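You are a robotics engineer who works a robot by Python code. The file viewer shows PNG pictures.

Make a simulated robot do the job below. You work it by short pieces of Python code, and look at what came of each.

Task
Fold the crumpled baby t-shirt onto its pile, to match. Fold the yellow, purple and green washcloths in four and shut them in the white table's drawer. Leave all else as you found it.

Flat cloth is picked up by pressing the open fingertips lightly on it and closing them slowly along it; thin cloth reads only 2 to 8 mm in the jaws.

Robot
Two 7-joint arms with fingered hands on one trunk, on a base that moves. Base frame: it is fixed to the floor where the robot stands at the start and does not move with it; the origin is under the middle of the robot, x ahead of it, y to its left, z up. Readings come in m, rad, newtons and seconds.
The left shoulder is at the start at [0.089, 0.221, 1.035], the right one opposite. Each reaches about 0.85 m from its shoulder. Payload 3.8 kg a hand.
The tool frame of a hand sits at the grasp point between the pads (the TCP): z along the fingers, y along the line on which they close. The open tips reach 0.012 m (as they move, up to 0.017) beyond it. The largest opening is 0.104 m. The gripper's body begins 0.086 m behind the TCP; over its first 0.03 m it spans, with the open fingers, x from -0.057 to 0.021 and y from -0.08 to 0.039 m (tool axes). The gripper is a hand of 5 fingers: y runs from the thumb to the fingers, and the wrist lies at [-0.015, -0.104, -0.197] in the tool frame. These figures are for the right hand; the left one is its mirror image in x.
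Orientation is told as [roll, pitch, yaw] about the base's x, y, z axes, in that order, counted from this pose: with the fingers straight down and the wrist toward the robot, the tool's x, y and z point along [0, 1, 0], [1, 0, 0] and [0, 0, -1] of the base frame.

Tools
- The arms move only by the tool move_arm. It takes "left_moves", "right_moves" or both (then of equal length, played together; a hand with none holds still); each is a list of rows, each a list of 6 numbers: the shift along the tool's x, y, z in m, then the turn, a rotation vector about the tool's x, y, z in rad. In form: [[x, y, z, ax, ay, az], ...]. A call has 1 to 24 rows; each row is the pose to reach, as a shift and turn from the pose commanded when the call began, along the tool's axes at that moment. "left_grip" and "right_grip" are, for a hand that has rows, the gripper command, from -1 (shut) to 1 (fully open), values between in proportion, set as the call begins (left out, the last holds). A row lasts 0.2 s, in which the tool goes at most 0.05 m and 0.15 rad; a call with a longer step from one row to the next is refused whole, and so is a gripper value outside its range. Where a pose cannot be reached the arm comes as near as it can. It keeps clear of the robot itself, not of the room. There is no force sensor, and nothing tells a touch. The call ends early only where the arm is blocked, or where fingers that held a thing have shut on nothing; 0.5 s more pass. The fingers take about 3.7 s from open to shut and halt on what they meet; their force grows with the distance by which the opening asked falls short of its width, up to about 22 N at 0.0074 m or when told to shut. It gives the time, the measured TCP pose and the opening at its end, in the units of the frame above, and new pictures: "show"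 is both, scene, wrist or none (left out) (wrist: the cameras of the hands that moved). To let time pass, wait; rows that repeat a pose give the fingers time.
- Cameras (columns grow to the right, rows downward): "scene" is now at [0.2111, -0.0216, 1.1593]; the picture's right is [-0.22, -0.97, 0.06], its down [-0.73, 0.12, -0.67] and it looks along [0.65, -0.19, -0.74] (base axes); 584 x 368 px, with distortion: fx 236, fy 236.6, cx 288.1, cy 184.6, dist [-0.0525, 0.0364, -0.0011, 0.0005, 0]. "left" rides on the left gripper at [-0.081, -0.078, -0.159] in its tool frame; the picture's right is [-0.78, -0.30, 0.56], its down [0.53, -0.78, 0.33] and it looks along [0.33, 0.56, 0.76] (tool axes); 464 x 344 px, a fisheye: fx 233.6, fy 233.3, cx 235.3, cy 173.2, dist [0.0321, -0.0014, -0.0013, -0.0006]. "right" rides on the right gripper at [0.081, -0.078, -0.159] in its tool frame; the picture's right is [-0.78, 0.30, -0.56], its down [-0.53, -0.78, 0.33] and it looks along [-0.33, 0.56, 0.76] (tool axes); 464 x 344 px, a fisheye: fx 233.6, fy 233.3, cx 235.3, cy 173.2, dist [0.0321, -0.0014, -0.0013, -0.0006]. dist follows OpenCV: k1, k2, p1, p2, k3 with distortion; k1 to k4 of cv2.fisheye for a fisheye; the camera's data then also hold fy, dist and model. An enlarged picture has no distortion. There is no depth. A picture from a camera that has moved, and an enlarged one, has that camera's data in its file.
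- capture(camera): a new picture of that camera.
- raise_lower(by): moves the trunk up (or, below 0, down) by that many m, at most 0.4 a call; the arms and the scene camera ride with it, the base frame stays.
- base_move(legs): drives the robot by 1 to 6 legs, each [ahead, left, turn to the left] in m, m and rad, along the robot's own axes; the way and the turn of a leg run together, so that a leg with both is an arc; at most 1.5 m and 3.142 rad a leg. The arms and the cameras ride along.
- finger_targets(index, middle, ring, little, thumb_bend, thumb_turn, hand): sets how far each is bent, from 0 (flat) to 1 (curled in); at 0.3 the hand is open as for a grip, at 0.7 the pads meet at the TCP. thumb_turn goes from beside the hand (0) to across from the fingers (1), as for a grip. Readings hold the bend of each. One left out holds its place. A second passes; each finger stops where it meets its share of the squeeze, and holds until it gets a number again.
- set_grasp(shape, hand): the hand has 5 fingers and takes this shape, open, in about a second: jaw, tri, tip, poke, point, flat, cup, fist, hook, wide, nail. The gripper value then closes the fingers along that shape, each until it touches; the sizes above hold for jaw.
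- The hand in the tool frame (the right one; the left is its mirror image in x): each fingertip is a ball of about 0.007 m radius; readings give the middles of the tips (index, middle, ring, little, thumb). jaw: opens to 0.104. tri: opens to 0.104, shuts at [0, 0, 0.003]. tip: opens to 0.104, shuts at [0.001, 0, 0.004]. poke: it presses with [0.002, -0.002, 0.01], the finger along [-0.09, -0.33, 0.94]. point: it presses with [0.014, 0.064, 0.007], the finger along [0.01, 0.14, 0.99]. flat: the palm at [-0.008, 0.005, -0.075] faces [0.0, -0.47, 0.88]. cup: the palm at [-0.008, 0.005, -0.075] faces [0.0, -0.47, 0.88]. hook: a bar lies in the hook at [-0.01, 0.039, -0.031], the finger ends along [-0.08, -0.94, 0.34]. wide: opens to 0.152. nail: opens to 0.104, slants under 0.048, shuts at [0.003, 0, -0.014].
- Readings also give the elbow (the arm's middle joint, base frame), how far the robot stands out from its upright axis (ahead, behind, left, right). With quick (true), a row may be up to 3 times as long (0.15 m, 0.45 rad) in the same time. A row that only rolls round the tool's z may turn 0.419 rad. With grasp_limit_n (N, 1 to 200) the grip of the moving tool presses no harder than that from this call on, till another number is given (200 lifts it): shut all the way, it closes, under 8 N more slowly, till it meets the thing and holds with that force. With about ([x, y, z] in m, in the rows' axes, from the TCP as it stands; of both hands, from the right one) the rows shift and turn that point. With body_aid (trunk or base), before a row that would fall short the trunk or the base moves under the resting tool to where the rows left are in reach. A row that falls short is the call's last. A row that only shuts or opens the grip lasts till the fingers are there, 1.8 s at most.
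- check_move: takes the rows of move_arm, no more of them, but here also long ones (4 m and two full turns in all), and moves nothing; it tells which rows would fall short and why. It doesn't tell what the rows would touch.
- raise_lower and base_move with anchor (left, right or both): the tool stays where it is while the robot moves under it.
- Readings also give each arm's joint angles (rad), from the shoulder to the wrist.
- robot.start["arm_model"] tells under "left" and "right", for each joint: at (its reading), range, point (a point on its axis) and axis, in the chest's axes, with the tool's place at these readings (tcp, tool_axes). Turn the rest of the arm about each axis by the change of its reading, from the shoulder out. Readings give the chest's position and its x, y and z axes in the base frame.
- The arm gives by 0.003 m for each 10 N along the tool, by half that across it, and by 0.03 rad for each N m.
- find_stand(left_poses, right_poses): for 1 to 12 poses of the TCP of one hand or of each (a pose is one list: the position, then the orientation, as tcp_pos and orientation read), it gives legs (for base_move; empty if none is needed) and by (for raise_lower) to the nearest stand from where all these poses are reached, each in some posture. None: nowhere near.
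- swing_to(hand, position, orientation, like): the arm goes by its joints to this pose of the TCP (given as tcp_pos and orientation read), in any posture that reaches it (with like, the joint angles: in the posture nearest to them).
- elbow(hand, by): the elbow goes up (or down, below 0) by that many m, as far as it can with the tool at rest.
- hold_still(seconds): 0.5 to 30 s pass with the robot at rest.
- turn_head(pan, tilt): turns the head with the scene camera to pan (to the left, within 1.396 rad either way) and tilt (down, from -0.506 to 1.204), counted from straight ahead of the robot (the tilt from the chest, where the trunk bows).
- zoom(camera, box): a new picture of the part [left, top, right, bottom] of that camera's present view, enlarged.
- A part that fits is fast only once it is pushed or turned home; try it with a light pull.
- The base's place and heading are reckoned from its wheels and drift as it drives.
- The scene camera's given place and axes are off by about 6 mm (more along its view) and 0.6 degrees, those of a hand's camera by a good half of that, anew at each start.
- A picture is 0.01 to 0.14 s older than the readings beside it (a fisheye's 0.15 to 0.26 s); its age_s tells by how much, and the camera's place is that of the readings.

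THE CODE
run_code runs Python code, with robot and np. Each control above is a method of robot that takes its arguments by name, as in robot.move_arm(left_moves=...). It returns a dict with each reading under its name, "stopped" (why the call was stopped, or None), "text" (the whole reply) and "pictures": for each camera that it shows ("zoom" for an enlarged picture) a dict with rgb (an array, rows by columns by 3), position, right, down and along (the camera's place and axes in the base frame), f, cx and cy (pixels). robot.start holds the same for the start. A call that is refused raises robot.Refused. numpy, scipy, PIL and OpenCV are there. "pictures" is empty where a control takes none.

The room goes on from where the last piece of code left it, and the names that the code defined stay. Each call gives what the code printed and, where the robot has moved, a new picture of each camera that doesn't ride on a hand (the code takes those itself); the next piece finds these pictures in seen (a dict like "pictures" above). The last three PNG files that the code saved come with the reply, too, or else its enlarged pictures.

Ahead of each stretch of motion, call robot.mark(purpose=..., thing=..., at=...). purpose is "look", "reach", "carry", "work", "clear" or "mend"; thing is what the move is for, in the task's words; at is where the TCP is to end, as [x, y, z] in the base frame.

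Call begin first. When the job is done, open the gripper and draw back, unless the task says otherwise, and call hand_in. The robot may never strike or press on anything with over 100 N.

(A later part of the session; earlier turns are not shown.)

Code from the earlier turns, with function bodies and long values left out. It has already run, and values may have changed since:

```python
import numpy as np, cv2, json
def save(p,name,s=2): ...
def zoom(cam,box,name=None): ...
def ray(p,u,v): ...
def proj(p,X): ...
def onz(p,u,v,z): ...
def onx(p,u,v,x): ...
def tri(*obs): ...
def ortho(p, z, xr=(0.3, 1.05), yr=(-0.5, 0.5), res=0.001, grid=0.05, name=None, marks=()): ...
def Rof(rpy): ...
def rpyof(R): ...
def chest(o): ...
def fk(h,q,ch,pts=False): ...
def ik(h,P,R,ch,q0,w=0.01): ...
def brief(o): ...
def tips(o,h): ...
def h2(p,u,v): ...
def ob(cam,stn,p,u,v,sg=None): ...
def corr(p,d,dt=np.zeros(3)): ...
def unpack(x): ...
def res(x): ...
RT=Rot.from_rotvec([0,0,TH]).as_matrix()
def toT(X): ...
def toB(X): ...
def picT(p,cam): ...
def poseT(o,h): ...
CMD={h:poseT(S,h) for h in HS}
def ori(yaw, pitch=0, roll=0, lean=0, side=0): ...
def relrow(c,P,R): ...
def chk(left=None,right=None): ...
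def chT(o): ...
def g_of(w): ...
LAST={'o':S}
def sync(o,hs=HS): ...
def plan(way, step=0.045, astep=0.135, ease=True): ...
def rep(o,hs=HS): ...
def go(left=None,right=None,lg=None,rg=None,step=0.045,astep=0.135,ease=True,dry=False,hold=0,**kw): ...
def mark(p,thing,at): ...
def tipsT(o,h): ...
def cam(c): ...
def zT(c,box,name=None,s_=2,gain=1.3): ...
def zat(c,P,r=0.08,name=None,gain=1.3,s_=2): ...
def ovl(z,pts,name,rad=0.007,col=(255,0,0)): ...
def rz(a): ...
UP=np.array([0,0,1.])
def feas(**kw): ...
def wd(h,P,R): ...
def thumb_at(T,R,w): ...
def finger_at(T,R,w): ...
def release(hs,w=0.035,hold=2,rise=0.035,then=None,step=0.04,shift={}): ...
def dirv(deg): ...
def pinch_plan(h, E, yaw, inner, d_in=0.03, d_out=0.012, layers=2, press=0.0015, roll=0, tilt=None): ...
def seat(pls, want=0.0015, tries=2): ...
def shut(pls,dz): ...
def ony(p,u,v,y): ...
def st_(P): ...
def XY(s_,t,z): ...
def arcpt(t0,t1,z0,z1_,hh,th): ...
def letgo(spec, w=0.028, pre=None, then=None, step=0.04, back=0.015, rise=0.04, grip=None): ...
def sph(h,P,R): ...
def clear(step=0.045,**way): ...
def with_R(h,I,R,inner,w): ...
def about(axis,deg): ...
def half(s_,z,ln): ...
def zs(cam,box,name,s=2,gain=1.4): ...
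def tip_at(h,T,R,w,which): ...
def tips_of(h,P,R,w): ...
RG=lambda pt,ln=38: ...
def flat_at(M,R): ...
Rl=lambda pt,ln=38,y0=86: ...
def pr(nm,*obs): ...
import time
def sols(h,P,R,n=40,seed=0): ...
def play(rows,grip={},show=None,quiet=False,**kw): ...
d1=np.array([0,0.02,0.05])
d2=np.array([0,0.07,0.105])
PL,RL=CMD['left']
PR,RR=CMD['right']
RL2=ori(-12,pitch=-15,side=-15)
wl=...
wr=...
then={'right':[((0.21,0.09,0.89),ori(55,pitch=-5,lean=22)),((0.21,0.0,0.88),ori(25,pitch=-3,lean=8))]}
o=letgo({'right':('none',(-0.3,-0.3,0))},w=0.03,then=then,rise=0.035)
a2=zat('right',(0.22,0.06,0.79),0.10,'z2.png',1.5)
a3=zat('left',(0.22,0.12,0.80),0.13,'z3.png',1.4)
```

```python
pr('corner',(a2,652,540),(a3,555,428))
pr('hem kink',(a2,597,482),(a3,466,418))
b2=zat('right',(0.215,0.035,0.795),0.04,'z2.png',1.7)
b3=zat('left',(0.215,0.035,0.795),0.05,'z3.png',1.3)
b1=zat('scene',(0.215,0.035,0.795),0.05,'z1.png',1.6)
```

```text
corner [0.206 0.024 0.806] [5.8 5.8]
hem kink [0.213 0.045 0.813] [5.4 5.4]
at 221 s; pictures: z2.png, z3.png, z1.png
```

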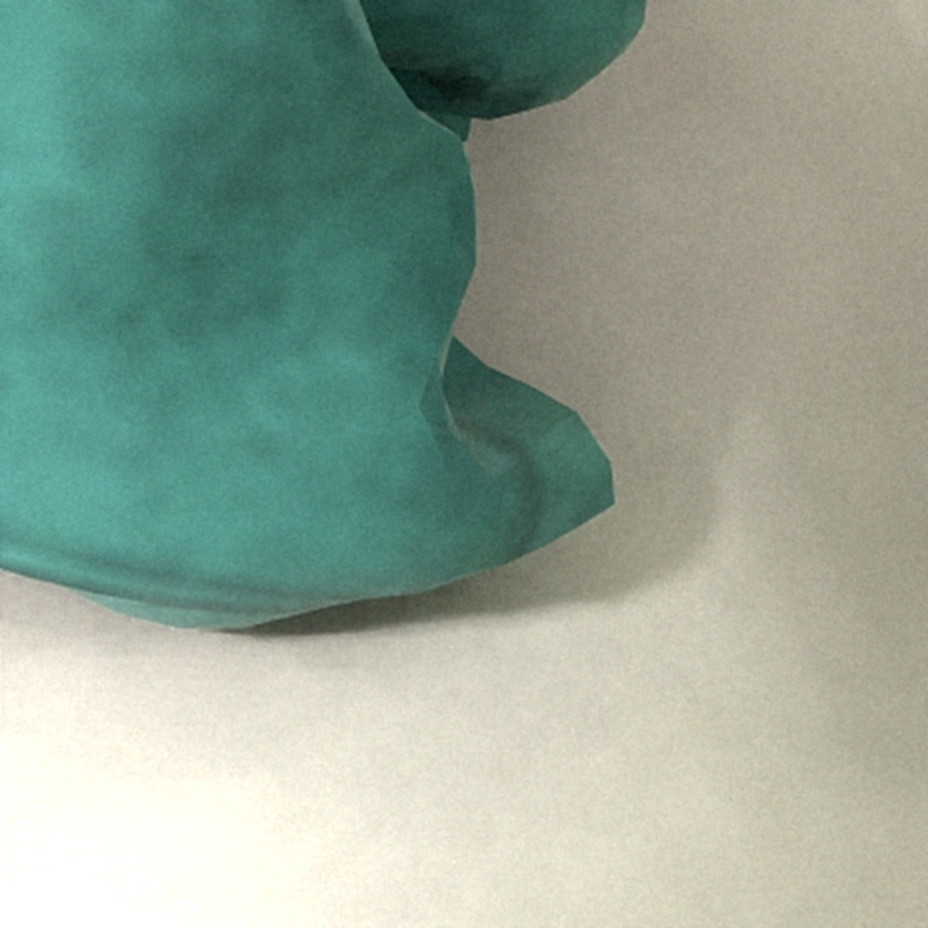

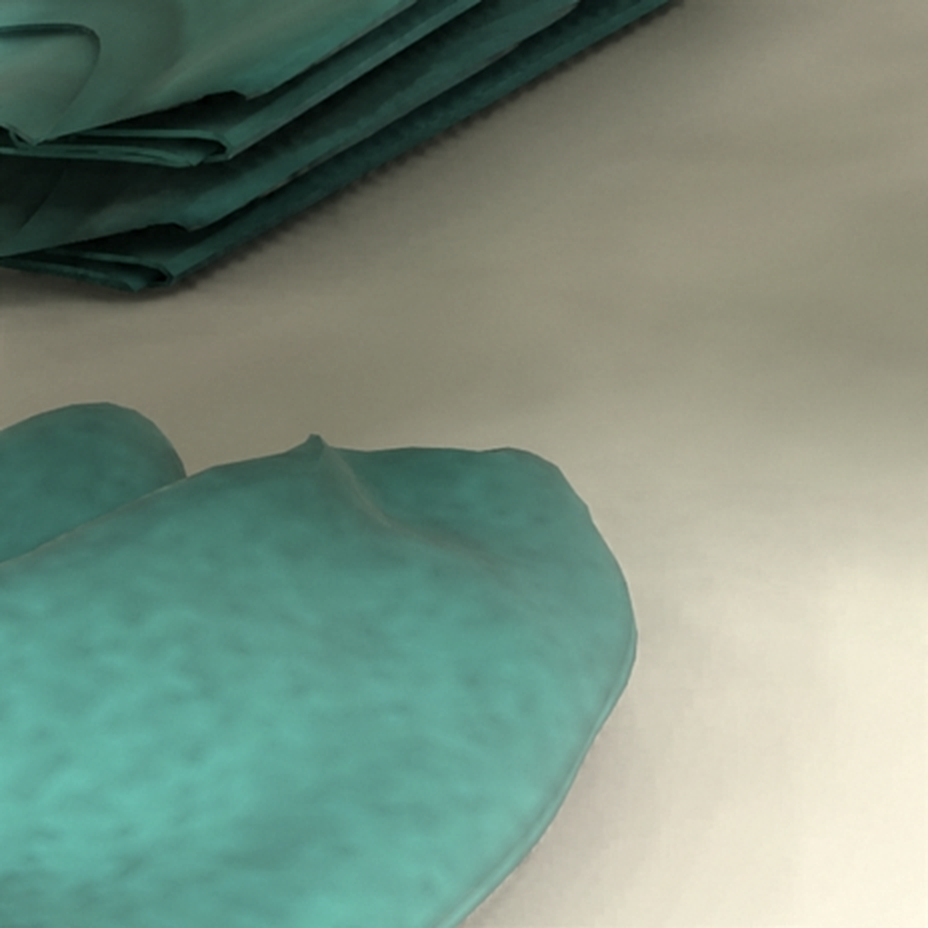

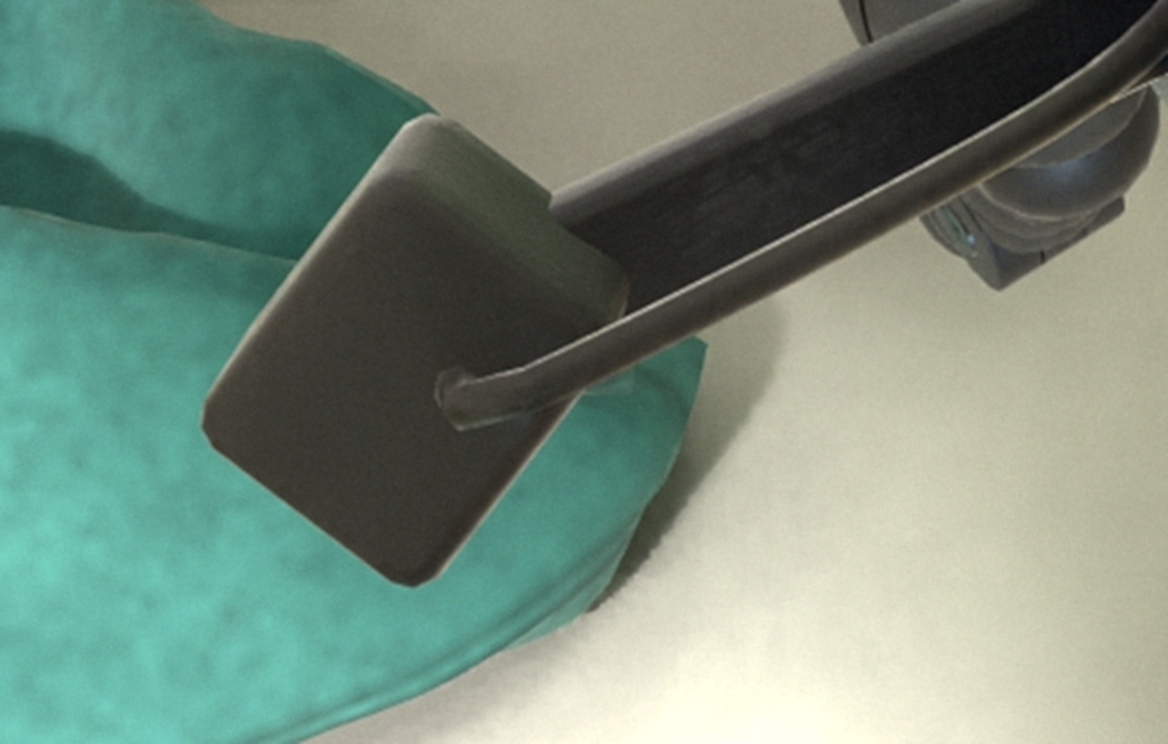

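```python
T1=pr('tip',(b2,613,503),(b1,706,345))
pr('tip l',(b2,613,503),(b3,515,448))
pr('seam at table',(b2,215,629),(b1,590,611))
pr('hem in',(b2,470,260),(b3,315,436))
for z_ in (0.785,0.795,0.805): print(z_,onz(b2,570,410,z_).round(3),onz(b2,452,338,z_).round(3),onz(b2,430,420,z_).round(3),onz(b2,400,596,z_).round(3))
ortho(cam('right'),0.795,(0.14,0.30),(-0.03,0.13),0.0002,0.02,'z2.png');
```

```text
tip [0.246 0.022 0.756] [0.9 0.9]
tip l [0.209 0.024 0.806] [3.2 3.2]
seam at table [0.191 0.036 0.779] [0.8 0.8]
hem in [0.213 0.05  0.818] [3.1 3.1]
0.785 [0.229 0.034 0.785] [0.224 0.046 0.785] [0.216 0.041 0.785] [0.203 0.029 0.785]
0.795 [0.223 0.034 0.795] [0.217 0.046 0.795] [0.21  0.041 0.795] [0.198 0.029 0.795]
0.805 [0.216 0.034 0.805] [0.211 0.045 0.805] [0.204 0.04  0.805] [0.192 0.03  0.805]
at 221 s; pictures: z2.png
```

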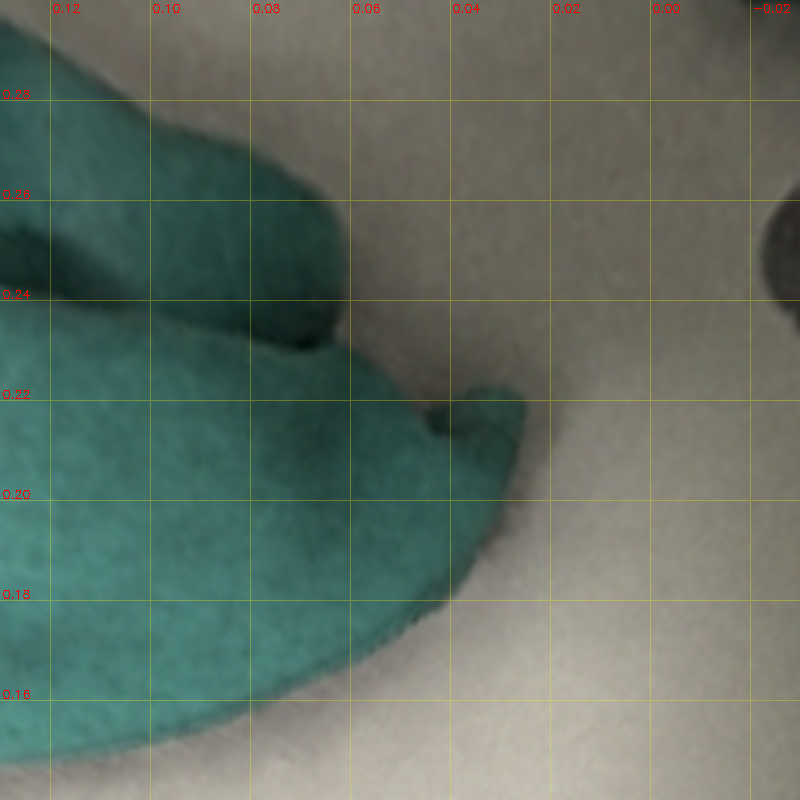

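```python
pl=pinch_plan('right',(0.198,0.031),62,'fingers',d_in=0.026,d_out=0.015,layers=2,press=0.002)
print(pl['w'],tips_of('right',pl['start'],pl['R'],pl['w']).round(3))
way=[(pl['start']+UP*0.04,pl['R']),(pl['start']+UP*0.012,pl['R'])]
assert feas(right=way+[(pl['start'],pl['R'])])
mark('mend','baby t-shirt',pl['start'])
r1=plan({'right':way},0.03,ease=False)
o=play({'right':r1['right']+[(pl['start']+UP*0.004,pl['R']),(pl['start'],pl['R'])]},{'right':pl['w']})
dz=seat({'right':pl},want=0.002)
b2=zat('right',(0.205,0.035,0.79),0.05,'z2.png',1.7)
b3=zat('left',(0.205,0.035,0.795),0.06,'z3.png',1.3)
```

```text
0.025999999999999995 [[0.205 0.057 0.794]
 [0.22  0.049 0.794]
 [0.191 0.018 0.792]]
t 223.1 rows 8 q2 [[1.503, 0.492]]
  right T [0.201  0.0351 0.7968] rpy [ 0.  -4.4 62.1] err mm [ 0.5 -0.5  0.2] deg 0.1 open 0.0251
touch mm {'right': np.float64(2.7)} shift {'right': np.float64(-2.3)}
at 224 s; pictures: scene, z2.png, z3.png
```

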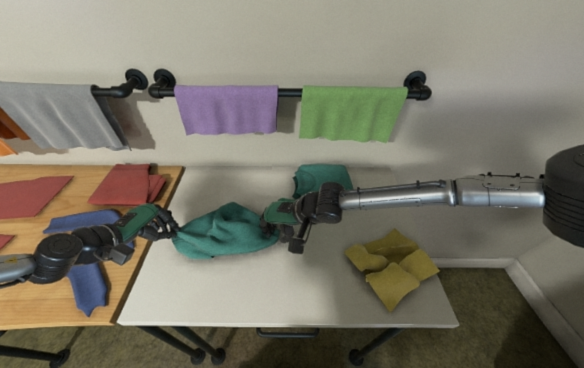

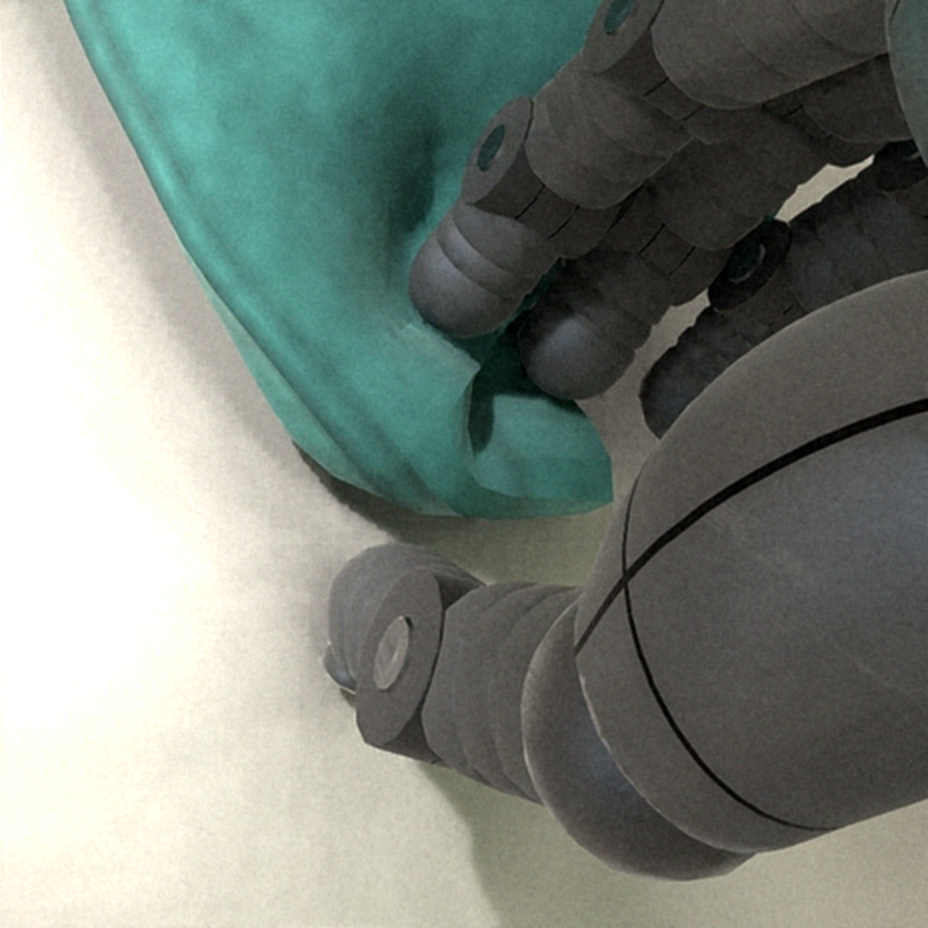

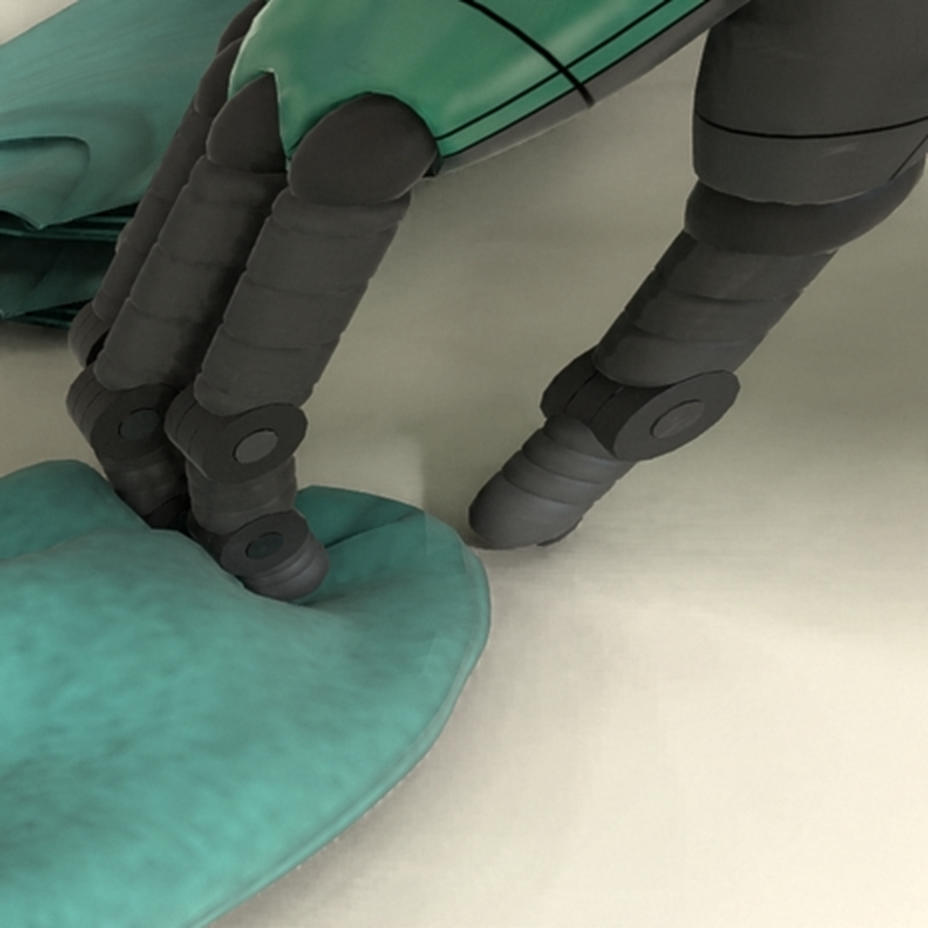

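```python
o=shut({'right':pl},dz)
PL,RL=CMD['left']; PR,RR=CMD['right']
RL3=ori(-8,pitch=-28,side=-15); RR3=ori(30,pitch=-15,side=10)
wl=[((0.189,0.275,0.88),RL),((0.19,0.235,0.97),RL3),((0.195,0.212,1.025),RL3)]
wr=[(PR+np.array([0,-0.005,0.06]),RR),((0.20,-0.008,0.96),RR3),((0.20,-0.038,1.025),RR3)]
clear(left=wl,right=wr); print([wd('left',np.array(w[0]),w[1]) for w in wl]); assert feas(left=wl,right=wr)
mark('mend','baby t-shirt',wr[-1][0])
o=go(left=wl,right=wr,step=0.035)
brief(o); time.sleep(1.2)
a1=zat('scene',(0.21,0.09,0.93),0.17,'z1.png',1.5)
a2=zat('right',(0.21,0.08,0.92),0.15,'z2.png',1.5)
a3=zat('left',(0.21,0.10,0.92),0.15,'z3.png',1.4)
```

```text
t 226.1 rows 7 q2 [[1.497, 0.45]]
  right T [0.2063 0.047  0.7962] rpy [ 0.  -4.4 62.1] err mm [-0.3 -0.1  0.9] deg 0.1 open 0.0
right [ 0.0047  0.0064  0.0053 -0.0113  0.0012  0.0041  0.0004 -0.0069  0.0039]
hands 0.173 6 [5, 5] rail/cloths (0.136, 3, 9) table (0.049, 0, 9) rows 9
[0.353, 0.28, 0.259]
t 228.7 rows 10 q2 [[-0.073, 1.937], [1.573, 1.03]]
  left T [0.195  0.2119 1.0248] rpy [-17.2 -29.    0.4] err mm [ 0.  -0.1 -0.2] deg 0.2 open 0.0
  right T [ 0.1995 -0.0382  1.0253] rpy [  9.3 -19.8  27.3] err mm [-0.5 -0.2  0.3] deg 0.1 open 0.0
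t 228.7 stopped None
  left [0.6209, 0.2202, 1.0248] [-0.3, -0.506, 0.269] open 0.0 q [-0.073, 1.937, -0.192, 2.487, -0.089, -0.62, 2.187]
  right [0.69, -0.0202, 1.0253] [0.162, -0.346, 0.738] open 0.0 q [1.573, 1.03, -1.587, 2.288, 0.71, -0.794, 1.152]
  base [0.2353, -0.1055, 0.261] chest [0.2299, -0.1048, 1.2048] [0.9627, 0.2564, -0.0867] trunk [-0.277, 0.179]
at 230 s; pictures: scene, z1.png, z2.png, z3.png
```

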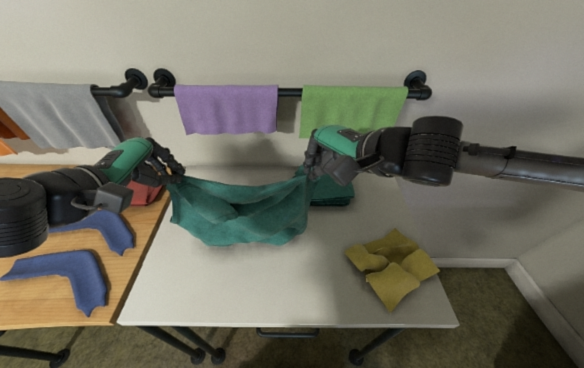

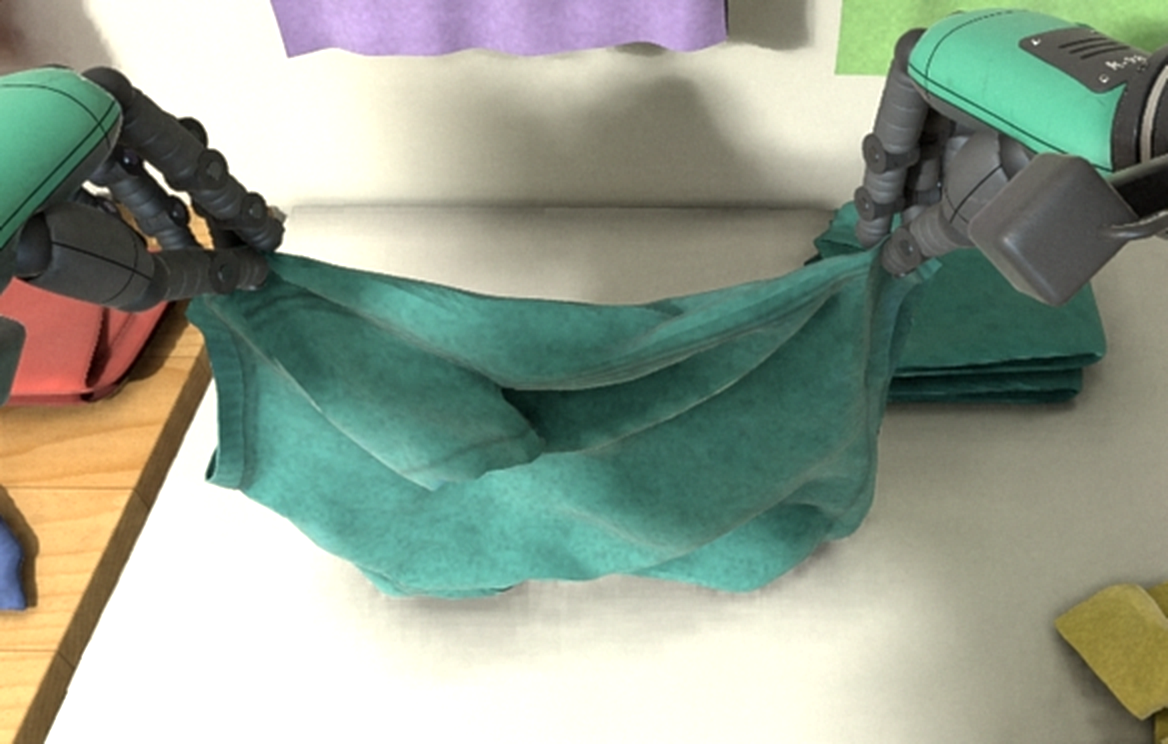

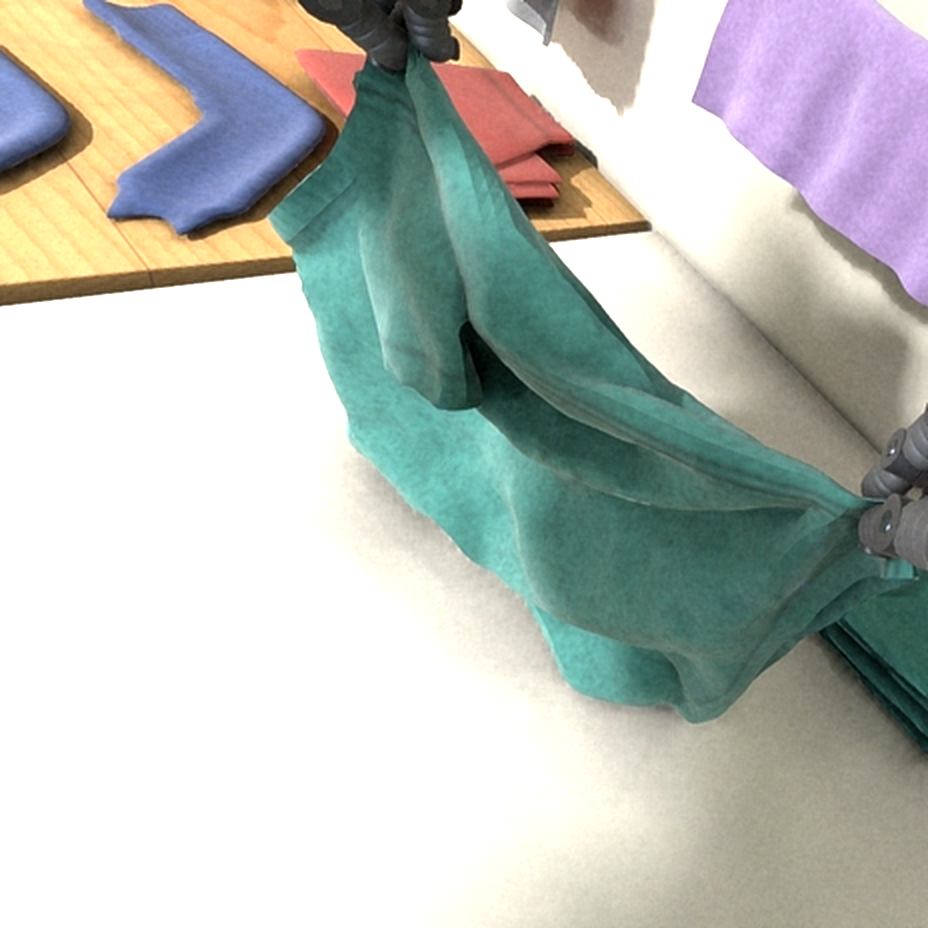

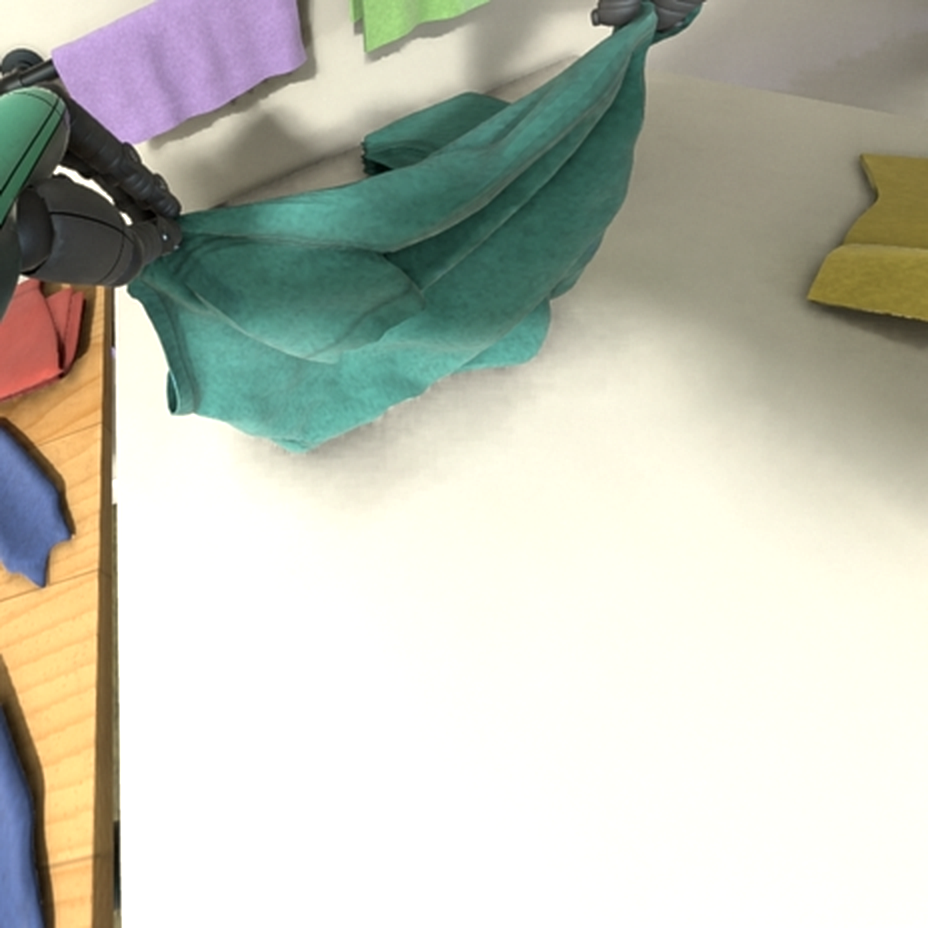

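```python
o=LAST['o']; ch=chT(o); qa=np.array(o['left_joint angles'])
for Pb,Rb in ((np.array([0.195,0.212,1.025]),RL3),(np.array([0.215,0.19,1.025]),ori(-15,pitch=-15,side=-12))):
  for like in ([0.0,1.2,-0.3,2.45,0.5,-0.9,1.4],[0.3,1.1,-0.5,2.45,0.5,-0.9,1.2]):
    qb,e1,e2=ik('left',Pb,Rb,ch,like); print(qb.round(2),round(e1,4),round(e2,4))
    print('  ',[list((fk('left',qa+(qb-qa)*f_,ch)[0]).round(3)) for f_ in (0.25,0.5,0.75)],fk('left',qb,ch,True)[2][3].round(2))
pr('collar low tip',(a1,207,480),(a3,172,413))
pr('low cuff',(a1,390,595),(a3,302,452),(a2,350,445))
pr('cuff tip',(a1,432,490),(a3,330,362))
pr('armpit',(a1,500,388),(a3,385,253),(a2,468,320))
pr('low hem',(a1,750,590),(a3,535,360))
pr('low hem2',(a1,858,530),(a2,700,722))
```

```text
[ 0.25  1.7  -0.46  2.49  0.12 -0.62  1.79] 0.0001 0.0003
   [[np.float64(0.196), np.float64(0.219), np.float64(1.026)], [np.float64(0.196), np.float64(0.221), np.float64(1.026)], [np.float64(0.196), np.float64(0.219), np.float64(1.025)]] [-0.2   0.51  1.23]
[-0.23  1.07  0.16  2.49  0.48 -0.8   0.96] 0.0 0.0002
   [[np.float64(0.2), np.float64(0.202), np.float64(1.028)], [np.float64(0.202), np.float64(0.2), np.float64(1.03)], [np.float64(0.2), np.float64(0.203), np.float64(1.029)]] [-0.24  0.48  1.06]
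[ 0.39  1.23 -0.32  2.31  0.89 -0.9   0.77] 0.0 0.0002
   [[np.float64(0.214), np.float64(0.241), np.float64(1.032)], [np.float64(0.222), np.float64(0.249), np.float64(1.028)], [np.float64(0.222), np.float64(0.231), np.float64(1.023)]] [-0.17  0.49  1.11]
[ 0.46  1.29 -0.4   2.31  0.9  -0.86  0.82] 0.0 0.0002
   [[np.float64(0.213), np.float64(0.243), np.float64(1.031)], [np.float64(0.22), np.float64(0.25), np.float64(1.027)], [np.float64(0.221), np.float64(0.232), np.float64(1.022)]] [-0.17  0.5   1.13]
collar low tip [0.16  0.254 0.917] [0.1 0.1]
low cuff [0.16  0.197 0.814] [2.9 1.4 3.6]
cuff tip [0.161 0.158 0.908] [0.1 0.1]
armpit [0.162 0.116 0.976] [1.3 0.4 1.7]
low hem [0.176 0.02  0.795] [0.8 0.8]
low hem2 [ 0.204 -0.037  0.811] [0.8 0.8]
at 230 s; pictures: none, as the robot has not moved
```

```python
Pb=np.array([0.205,0.212,1.025]); Rb=RL3
qb,e1,e2=ik('left',Pb,Rb,ch,[-0.3,0.85,0.2,2.45,0.5,-0.85,0.75],w=0.03); print(qb.round(2),e1,e2,fk('left',qb,ch,True)[2][3].round(2))
print([(fk('left',qa+(qb-qa)*f_,ch)[0]).round(3).tolist() for f_ in (0.25,0.5,0.75)])
mark('mend','baby t-shirt',Pb)
try:
    o=robot.swing_to(hand='left',position=[float(x) for x in toB(Pb)],orientation=[float(x) for x in rpyof(RT@Rb)],like=[float(x) for x in qb])
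    LAST['o']=o; CMD['left']=(Pb,Rb); brief(o); rep(o)
except robot.Refused as e: print('refused',e)
```

```text
[-0.12  0.89  0.12  2.45  0.53 -0.89  0.76] 6.375235884215774e-05 0.0003085827097897678 [-0.24  0.45  1.02]
[[0.206, 0.208, 1.032], [0.211, 0.209, 1.034], [0.211, 0.212, 1.031]]
t 232.0 stopped None
  left [0.6307, 0.2234, 1.0249] [-0.297, -0.504, 0.269] open 0.0 q [-0.127, 0.925, 0.108, 2.45, 0.52, -0.871, 0.798]
  right [0.6904, -0.0201, 1.0249] [0.162, -0.344, 0.738] open 0.0 q [1.569, 1.028, -1.59, 2.285, 0.705, -0.791, 1.152]
  base [0.2353, -0.1055, 0.261] chest [0.2293, -0.105, 1.2062] [0.9628, 0.2565, -0.0854] trunk [-0.277, 0.179]
  left T [0.2053 0.2125 1.0249] rpy [-17.  -28.9   0.4] err mm [ 0.3  0.5 -0.1] deg 0.3 open 0.0
  right T [ 0.1999 -0.0382  1.0249] rpy [  9.3 -19.7  27.3] err mm [-0.1 -0.2 -0.1] deg 0.1 open 0.0
at 232 s; pictures: scene
```

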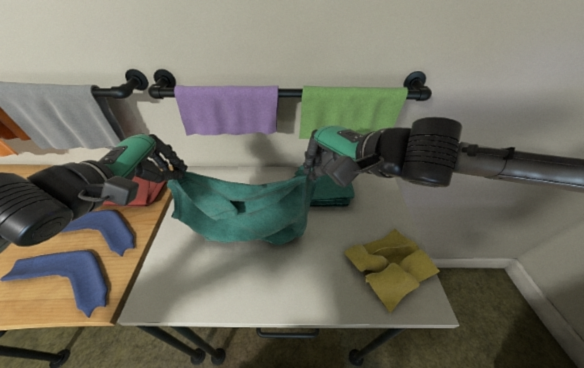

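```python
AL=40.0; CC=np.array([0.208,0.105,0.0])
def SP(s_,t_,z_): return CC+dirv(AL)*s_+dirv(AL-90)*t_+UP*z_
def toS(P): d=np.array(P)-CC; return np.array([d@dirv(AL),d@dirv(AL-90),P[2]]).round(3)
sL,sR=0.118,-0.138
pre_l=[((0.20,0.27,1.025),ori(-30,pitch=-20,side=-10)),(SP(sL,-0.19,1.02),ori(-50,pitch=-12))]
pre_r=[((0.105,0.03,1.05),ori(40,pitch=-5)),(SP(sR,-0.175,1.062),ori(45,pitch=5))]
lay_l=[(SP(sL,-0.16,0.99),ori(-50,pitch=-8)),(SP(sL,-0.05,0.90),ori(-50,pitch=5)),(SP(sL,0.045,0.825),ori(-50,pitch=12))]
lay_r=[(SP(sR,-0.15,1.03),ori(40,pitch=5)),(SP(sR,-0.04,0.94),ori(25,pitch=5)),(SP(sR,0.055,0.865),ori(15,pitch=0))]
print(np.array([w[0] for w in pre_l+lay_l]).round(3)); print(np.array([w[0] for w in pre_r+lay_r]).round(3))
print([round(float(np.linalg.norm(np.array(a[0])-np.array(b[0]))),3) for a,b in zip(pre_l+lay_l,pre_r+lay_r)])
print([wd('left',np.array(w[0]),w[1]) for w in pre_l+lay_l],[wd('right',np.array(w[0]),w[1]) for w in pre_r+lay_r])
clear(left=pre_l+lay_l,right=pre_r+lay_r); print(feas(left=pre_l+lay_l,right=pre_r+lay_r))
```

```text
[[0.2   0.27  1.025]
 [0.176 0.326 1.02 ]
 [0.196 0.303 0.99 ]
 [0.266 0.219 0.9  ]
 [0.327 0.146 0.825]]
[[ 0.105  0.03   1.05 ]
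 [-0.01   0.15   1.062]
 [ 0.006  0.131  1.03 ]
 [ 0.077  0.047  0.94 ]
 [ 0.138 -0.026  0.865]]
[0.259, 0.26, 0.259, 0.259, 0.259]
[0.341, 0.394, 0.402, 0.466, 0.552] [0.301, 0.35, 0.338, 0.325, 0.341]
hands 0.126 12 [5, 2] rail/cloths (0.017, 15, 2) table (0.048, 15, 1) rows 16
True
at 233 s; pictures: scene
```

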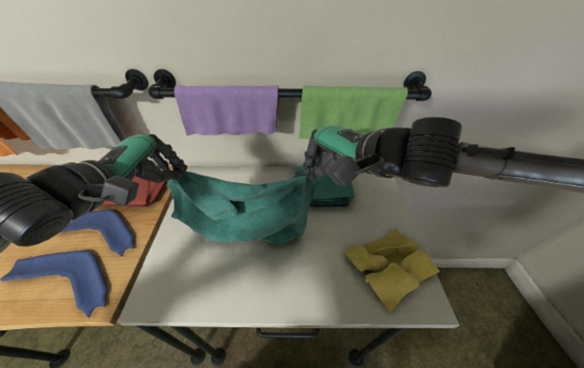

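```python
mark('mend','baby t-shirt',lay_l[-1][0])
o=go(left=pre_l,right=pre_r,step=0.035); brief(o); time.sleep(1.0)
a1=zat('scene',SP(0,-0.18,0.92),0.19,'z1.png',1.4)
a2=zat('right',SP(0,-0.18,0.90),0.16,'z2.png',1.4)
a3=zat('left',SP(0,-0.18,0.90),0.16,'z3.png',1.3)
```

```text
t 235.7 rows 10 q2 [[-0.298, 1.33], [1.845, 0.122]]
  left T [0.1767 0.3267 1.02  ] rpy [ -0.1 -12.  -49.9] err mm [ 0.5  0.3 -0. ] deg 0.1 open 0.0
  right T [-0.0107  0.1501  1.0617] rpy [ 0.2  5.1 45.1] err mm [-0.5 -0.3 -0.3] deg 0.2 open 0.0
t 235.7 stopped None
  left [0.5735, 0.3263, 1.02] [-0.002, -0.209, -0.609] open 0.0 q [-0.298, 1.33, 0.482, 1.963, 1.911, -1.038, -0.695]
  right [0.4382, 0.1072, 1.0617] [0.003, 0.089, 1.049] open 0.0 q [1.845, 0.122, -1.475, 2.147, 1.26, -1.395, 1.297]
  base [0.2352, -0.1055, 0.261] chest [0.2294, -0.1051, 1.2074] [0.9629, 0.2564, -0.0844] trunk [-0.277, 0.179]
at 238 s; pictures: scene, z1.png, z2.png, z3.png
```

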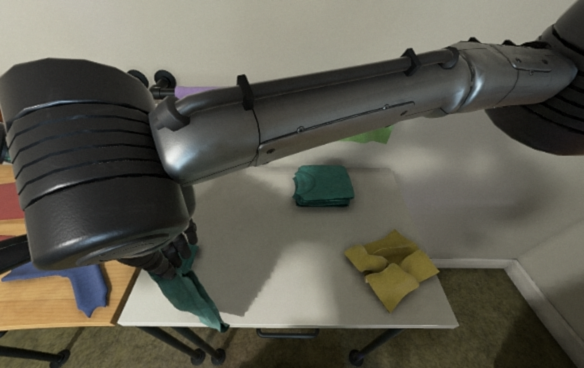

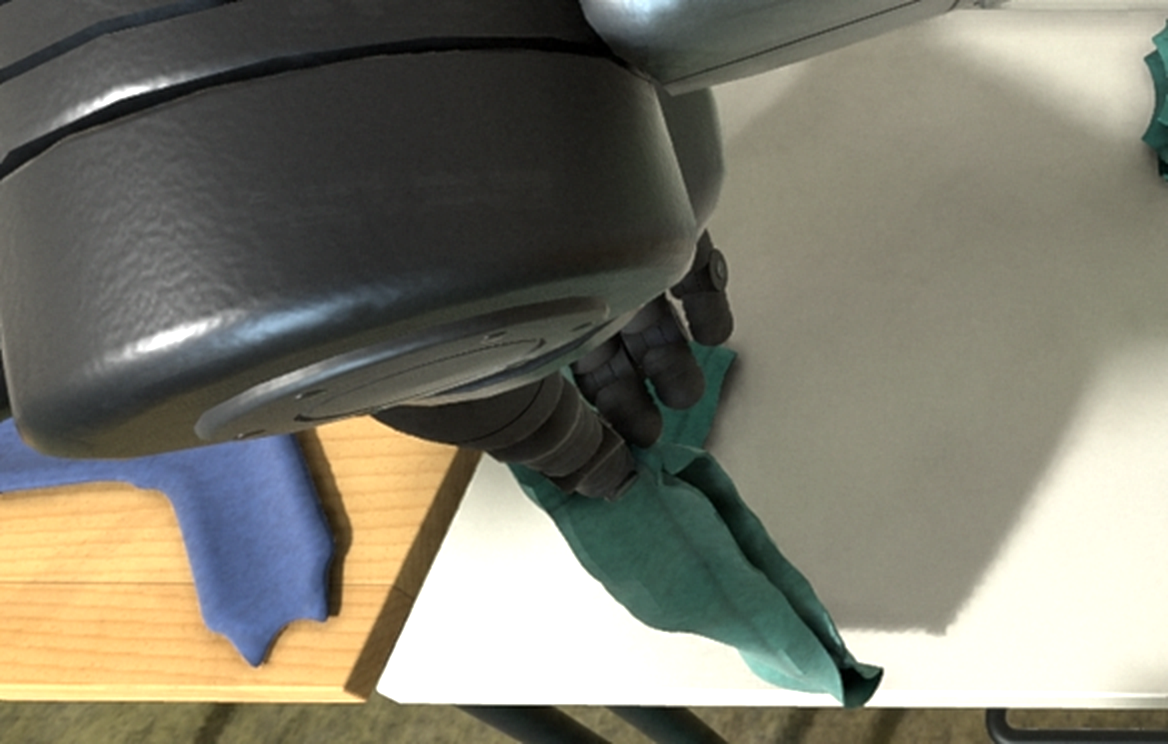

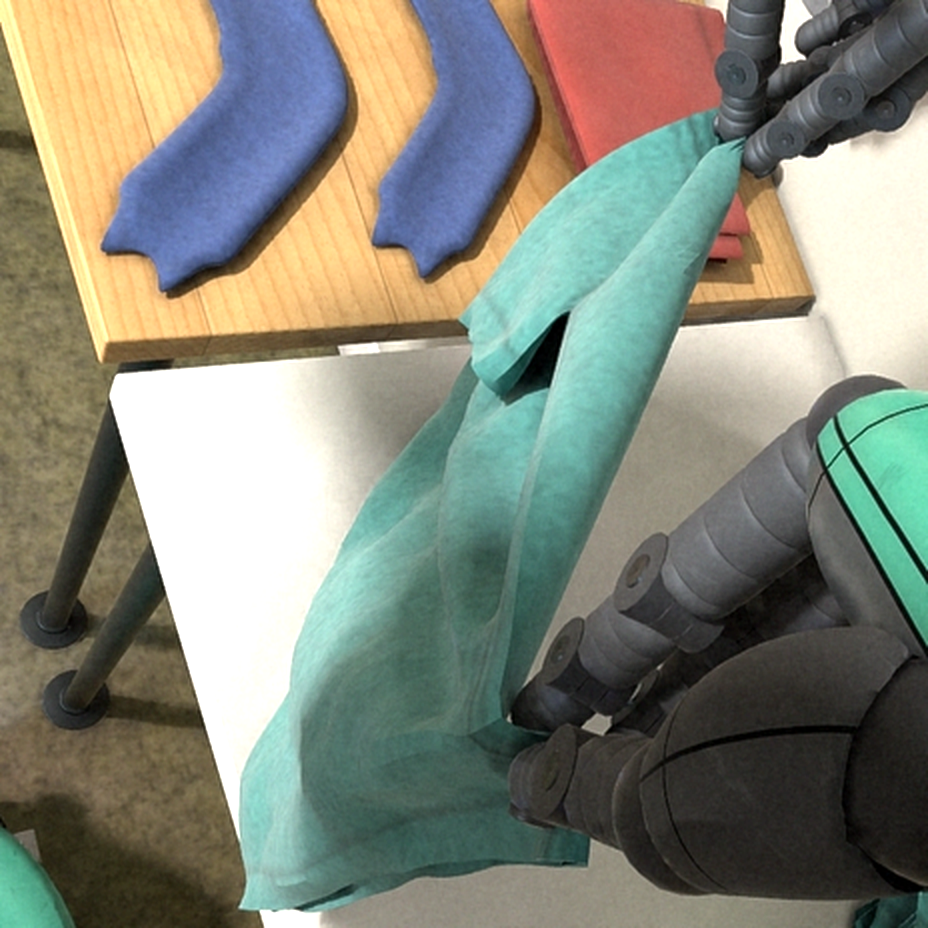

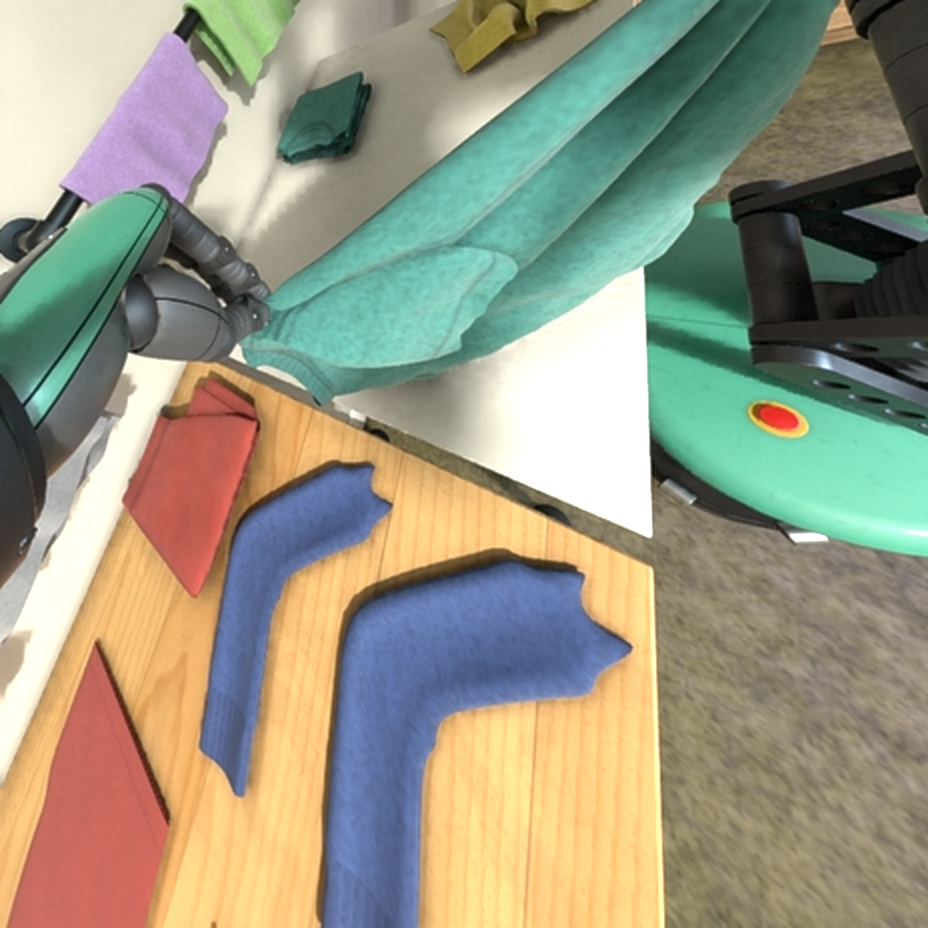

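```python
print(toS(pr('low hem',(a1,848,705),(a2,242,908))))
for z_ in (0.783,0.80): print(toS(onz(a1,737,353,z_)),toS(onz(a1,705,450,z_)),toS(onz(a3,420,378,z_)))
b1=zat('scene',(0.16,0.26,0.79),0.07,'z1.png',1.4)
b3=zat('left',(0.16,0.27,0.79),0.09,'z3.png',1.0)
```

```text
low hem [-0.021  0.12   0.835] [4.4 4.4]
[-0.166 -0.159  0.835]
[ 0.061 -0.118  0.783] [ 0.016 -0.158  0.783] [ 0.08  -0.196  0.783]
[ 0.05  -0.119  0.8  ] [ 0.006 -0.158  0.8  ] [ 0.078 -0.201  0.8  ]
at 238 s; pictures: z1.png, z3.png
```

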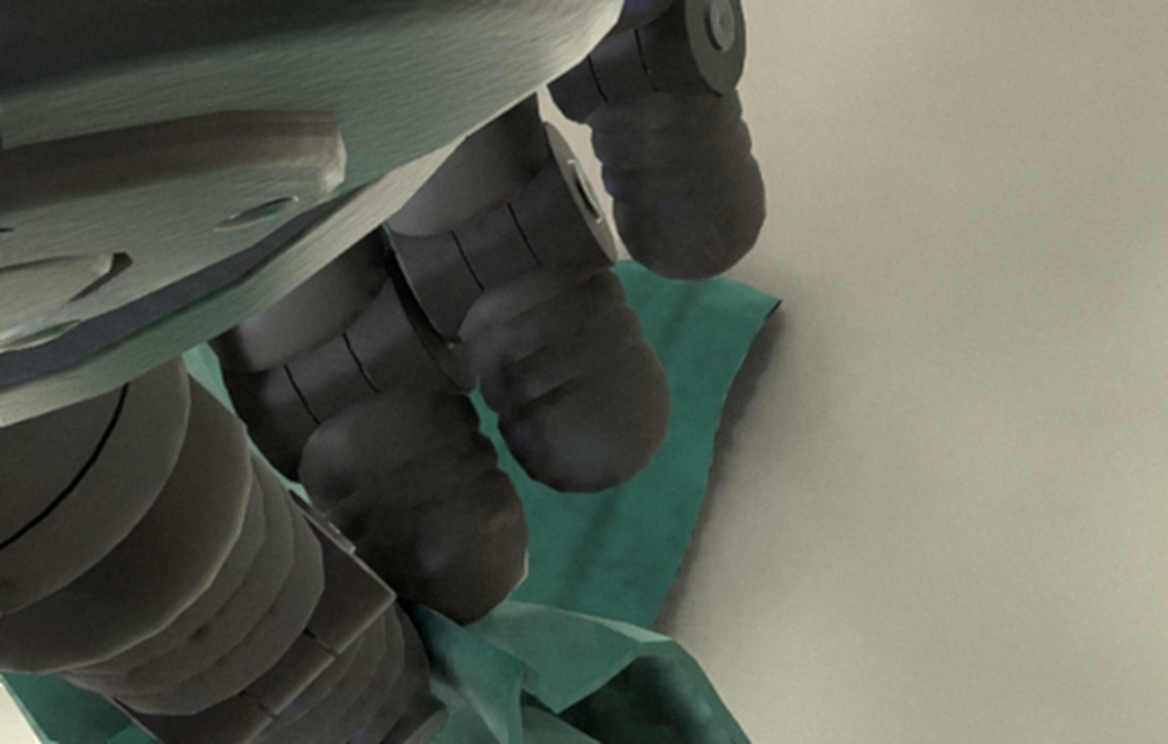

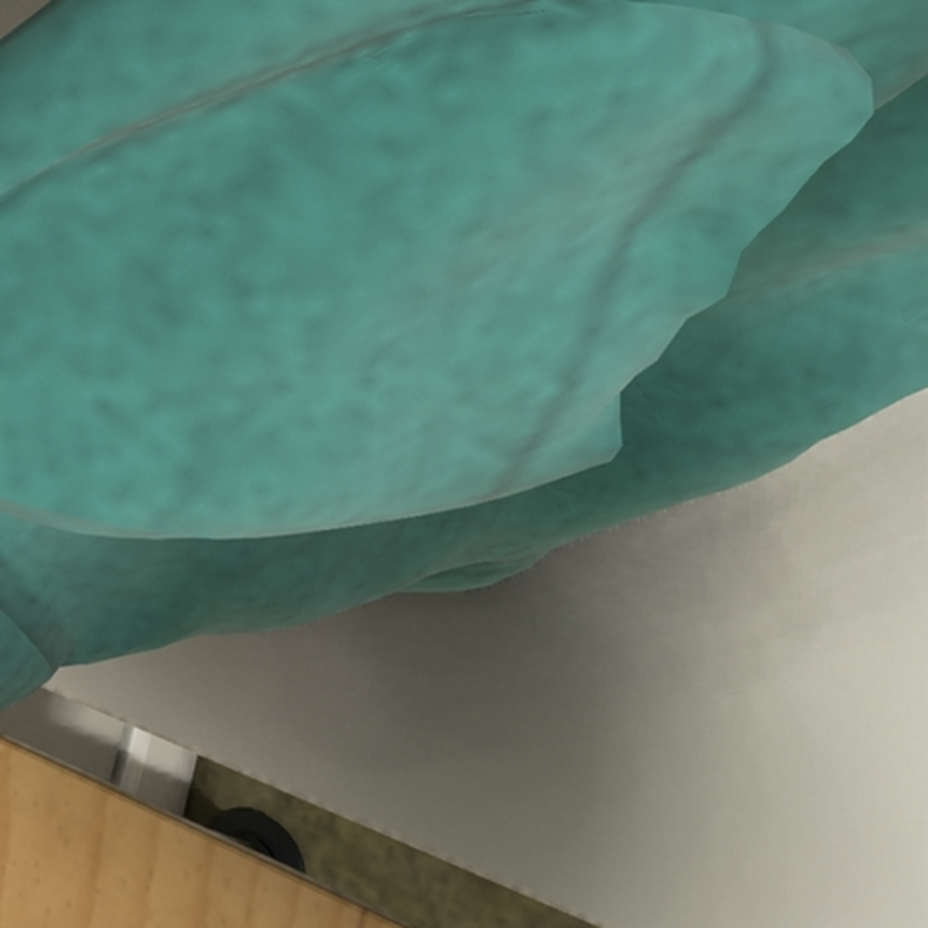

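```python
o=go(left=[(SP(sL,-0.195,1.068),ori(-50,pitch=-12))],right=[(SP(sR,-0.175,1.085),ori(45,pitch=5))],step=0.025)
time.sleep(1.2)
b1=zat('scene',(0.16,0.26,0.81),0.10,'z1.png',1.4)
b3=zat('left',(0.16,0.27,0.81),0.12,'z3.png',1.0)
b2=zat('right',(0.16,0.27,0.81),0.12,'z2.png',1.0)
```

```text
t 238.8 rows 2 q2 [[-0.248, 1.347], [1.871, 0.122]]
  left T [0.1729 0.3301 1.0683] rpy [  0.1 -12.  -49.9] err mm [-0.2 -0.2  0.3] deg 0.2 open 0.0
  right T [-0.0108  0.15    1.0853] rpy [ 0.2  5.  45.1] err mm [-0.6 -0.3  0.3] deg 0.2 open 0.0
at 240 s; pictures: scene, z1.png, z3.png, z2.png
```

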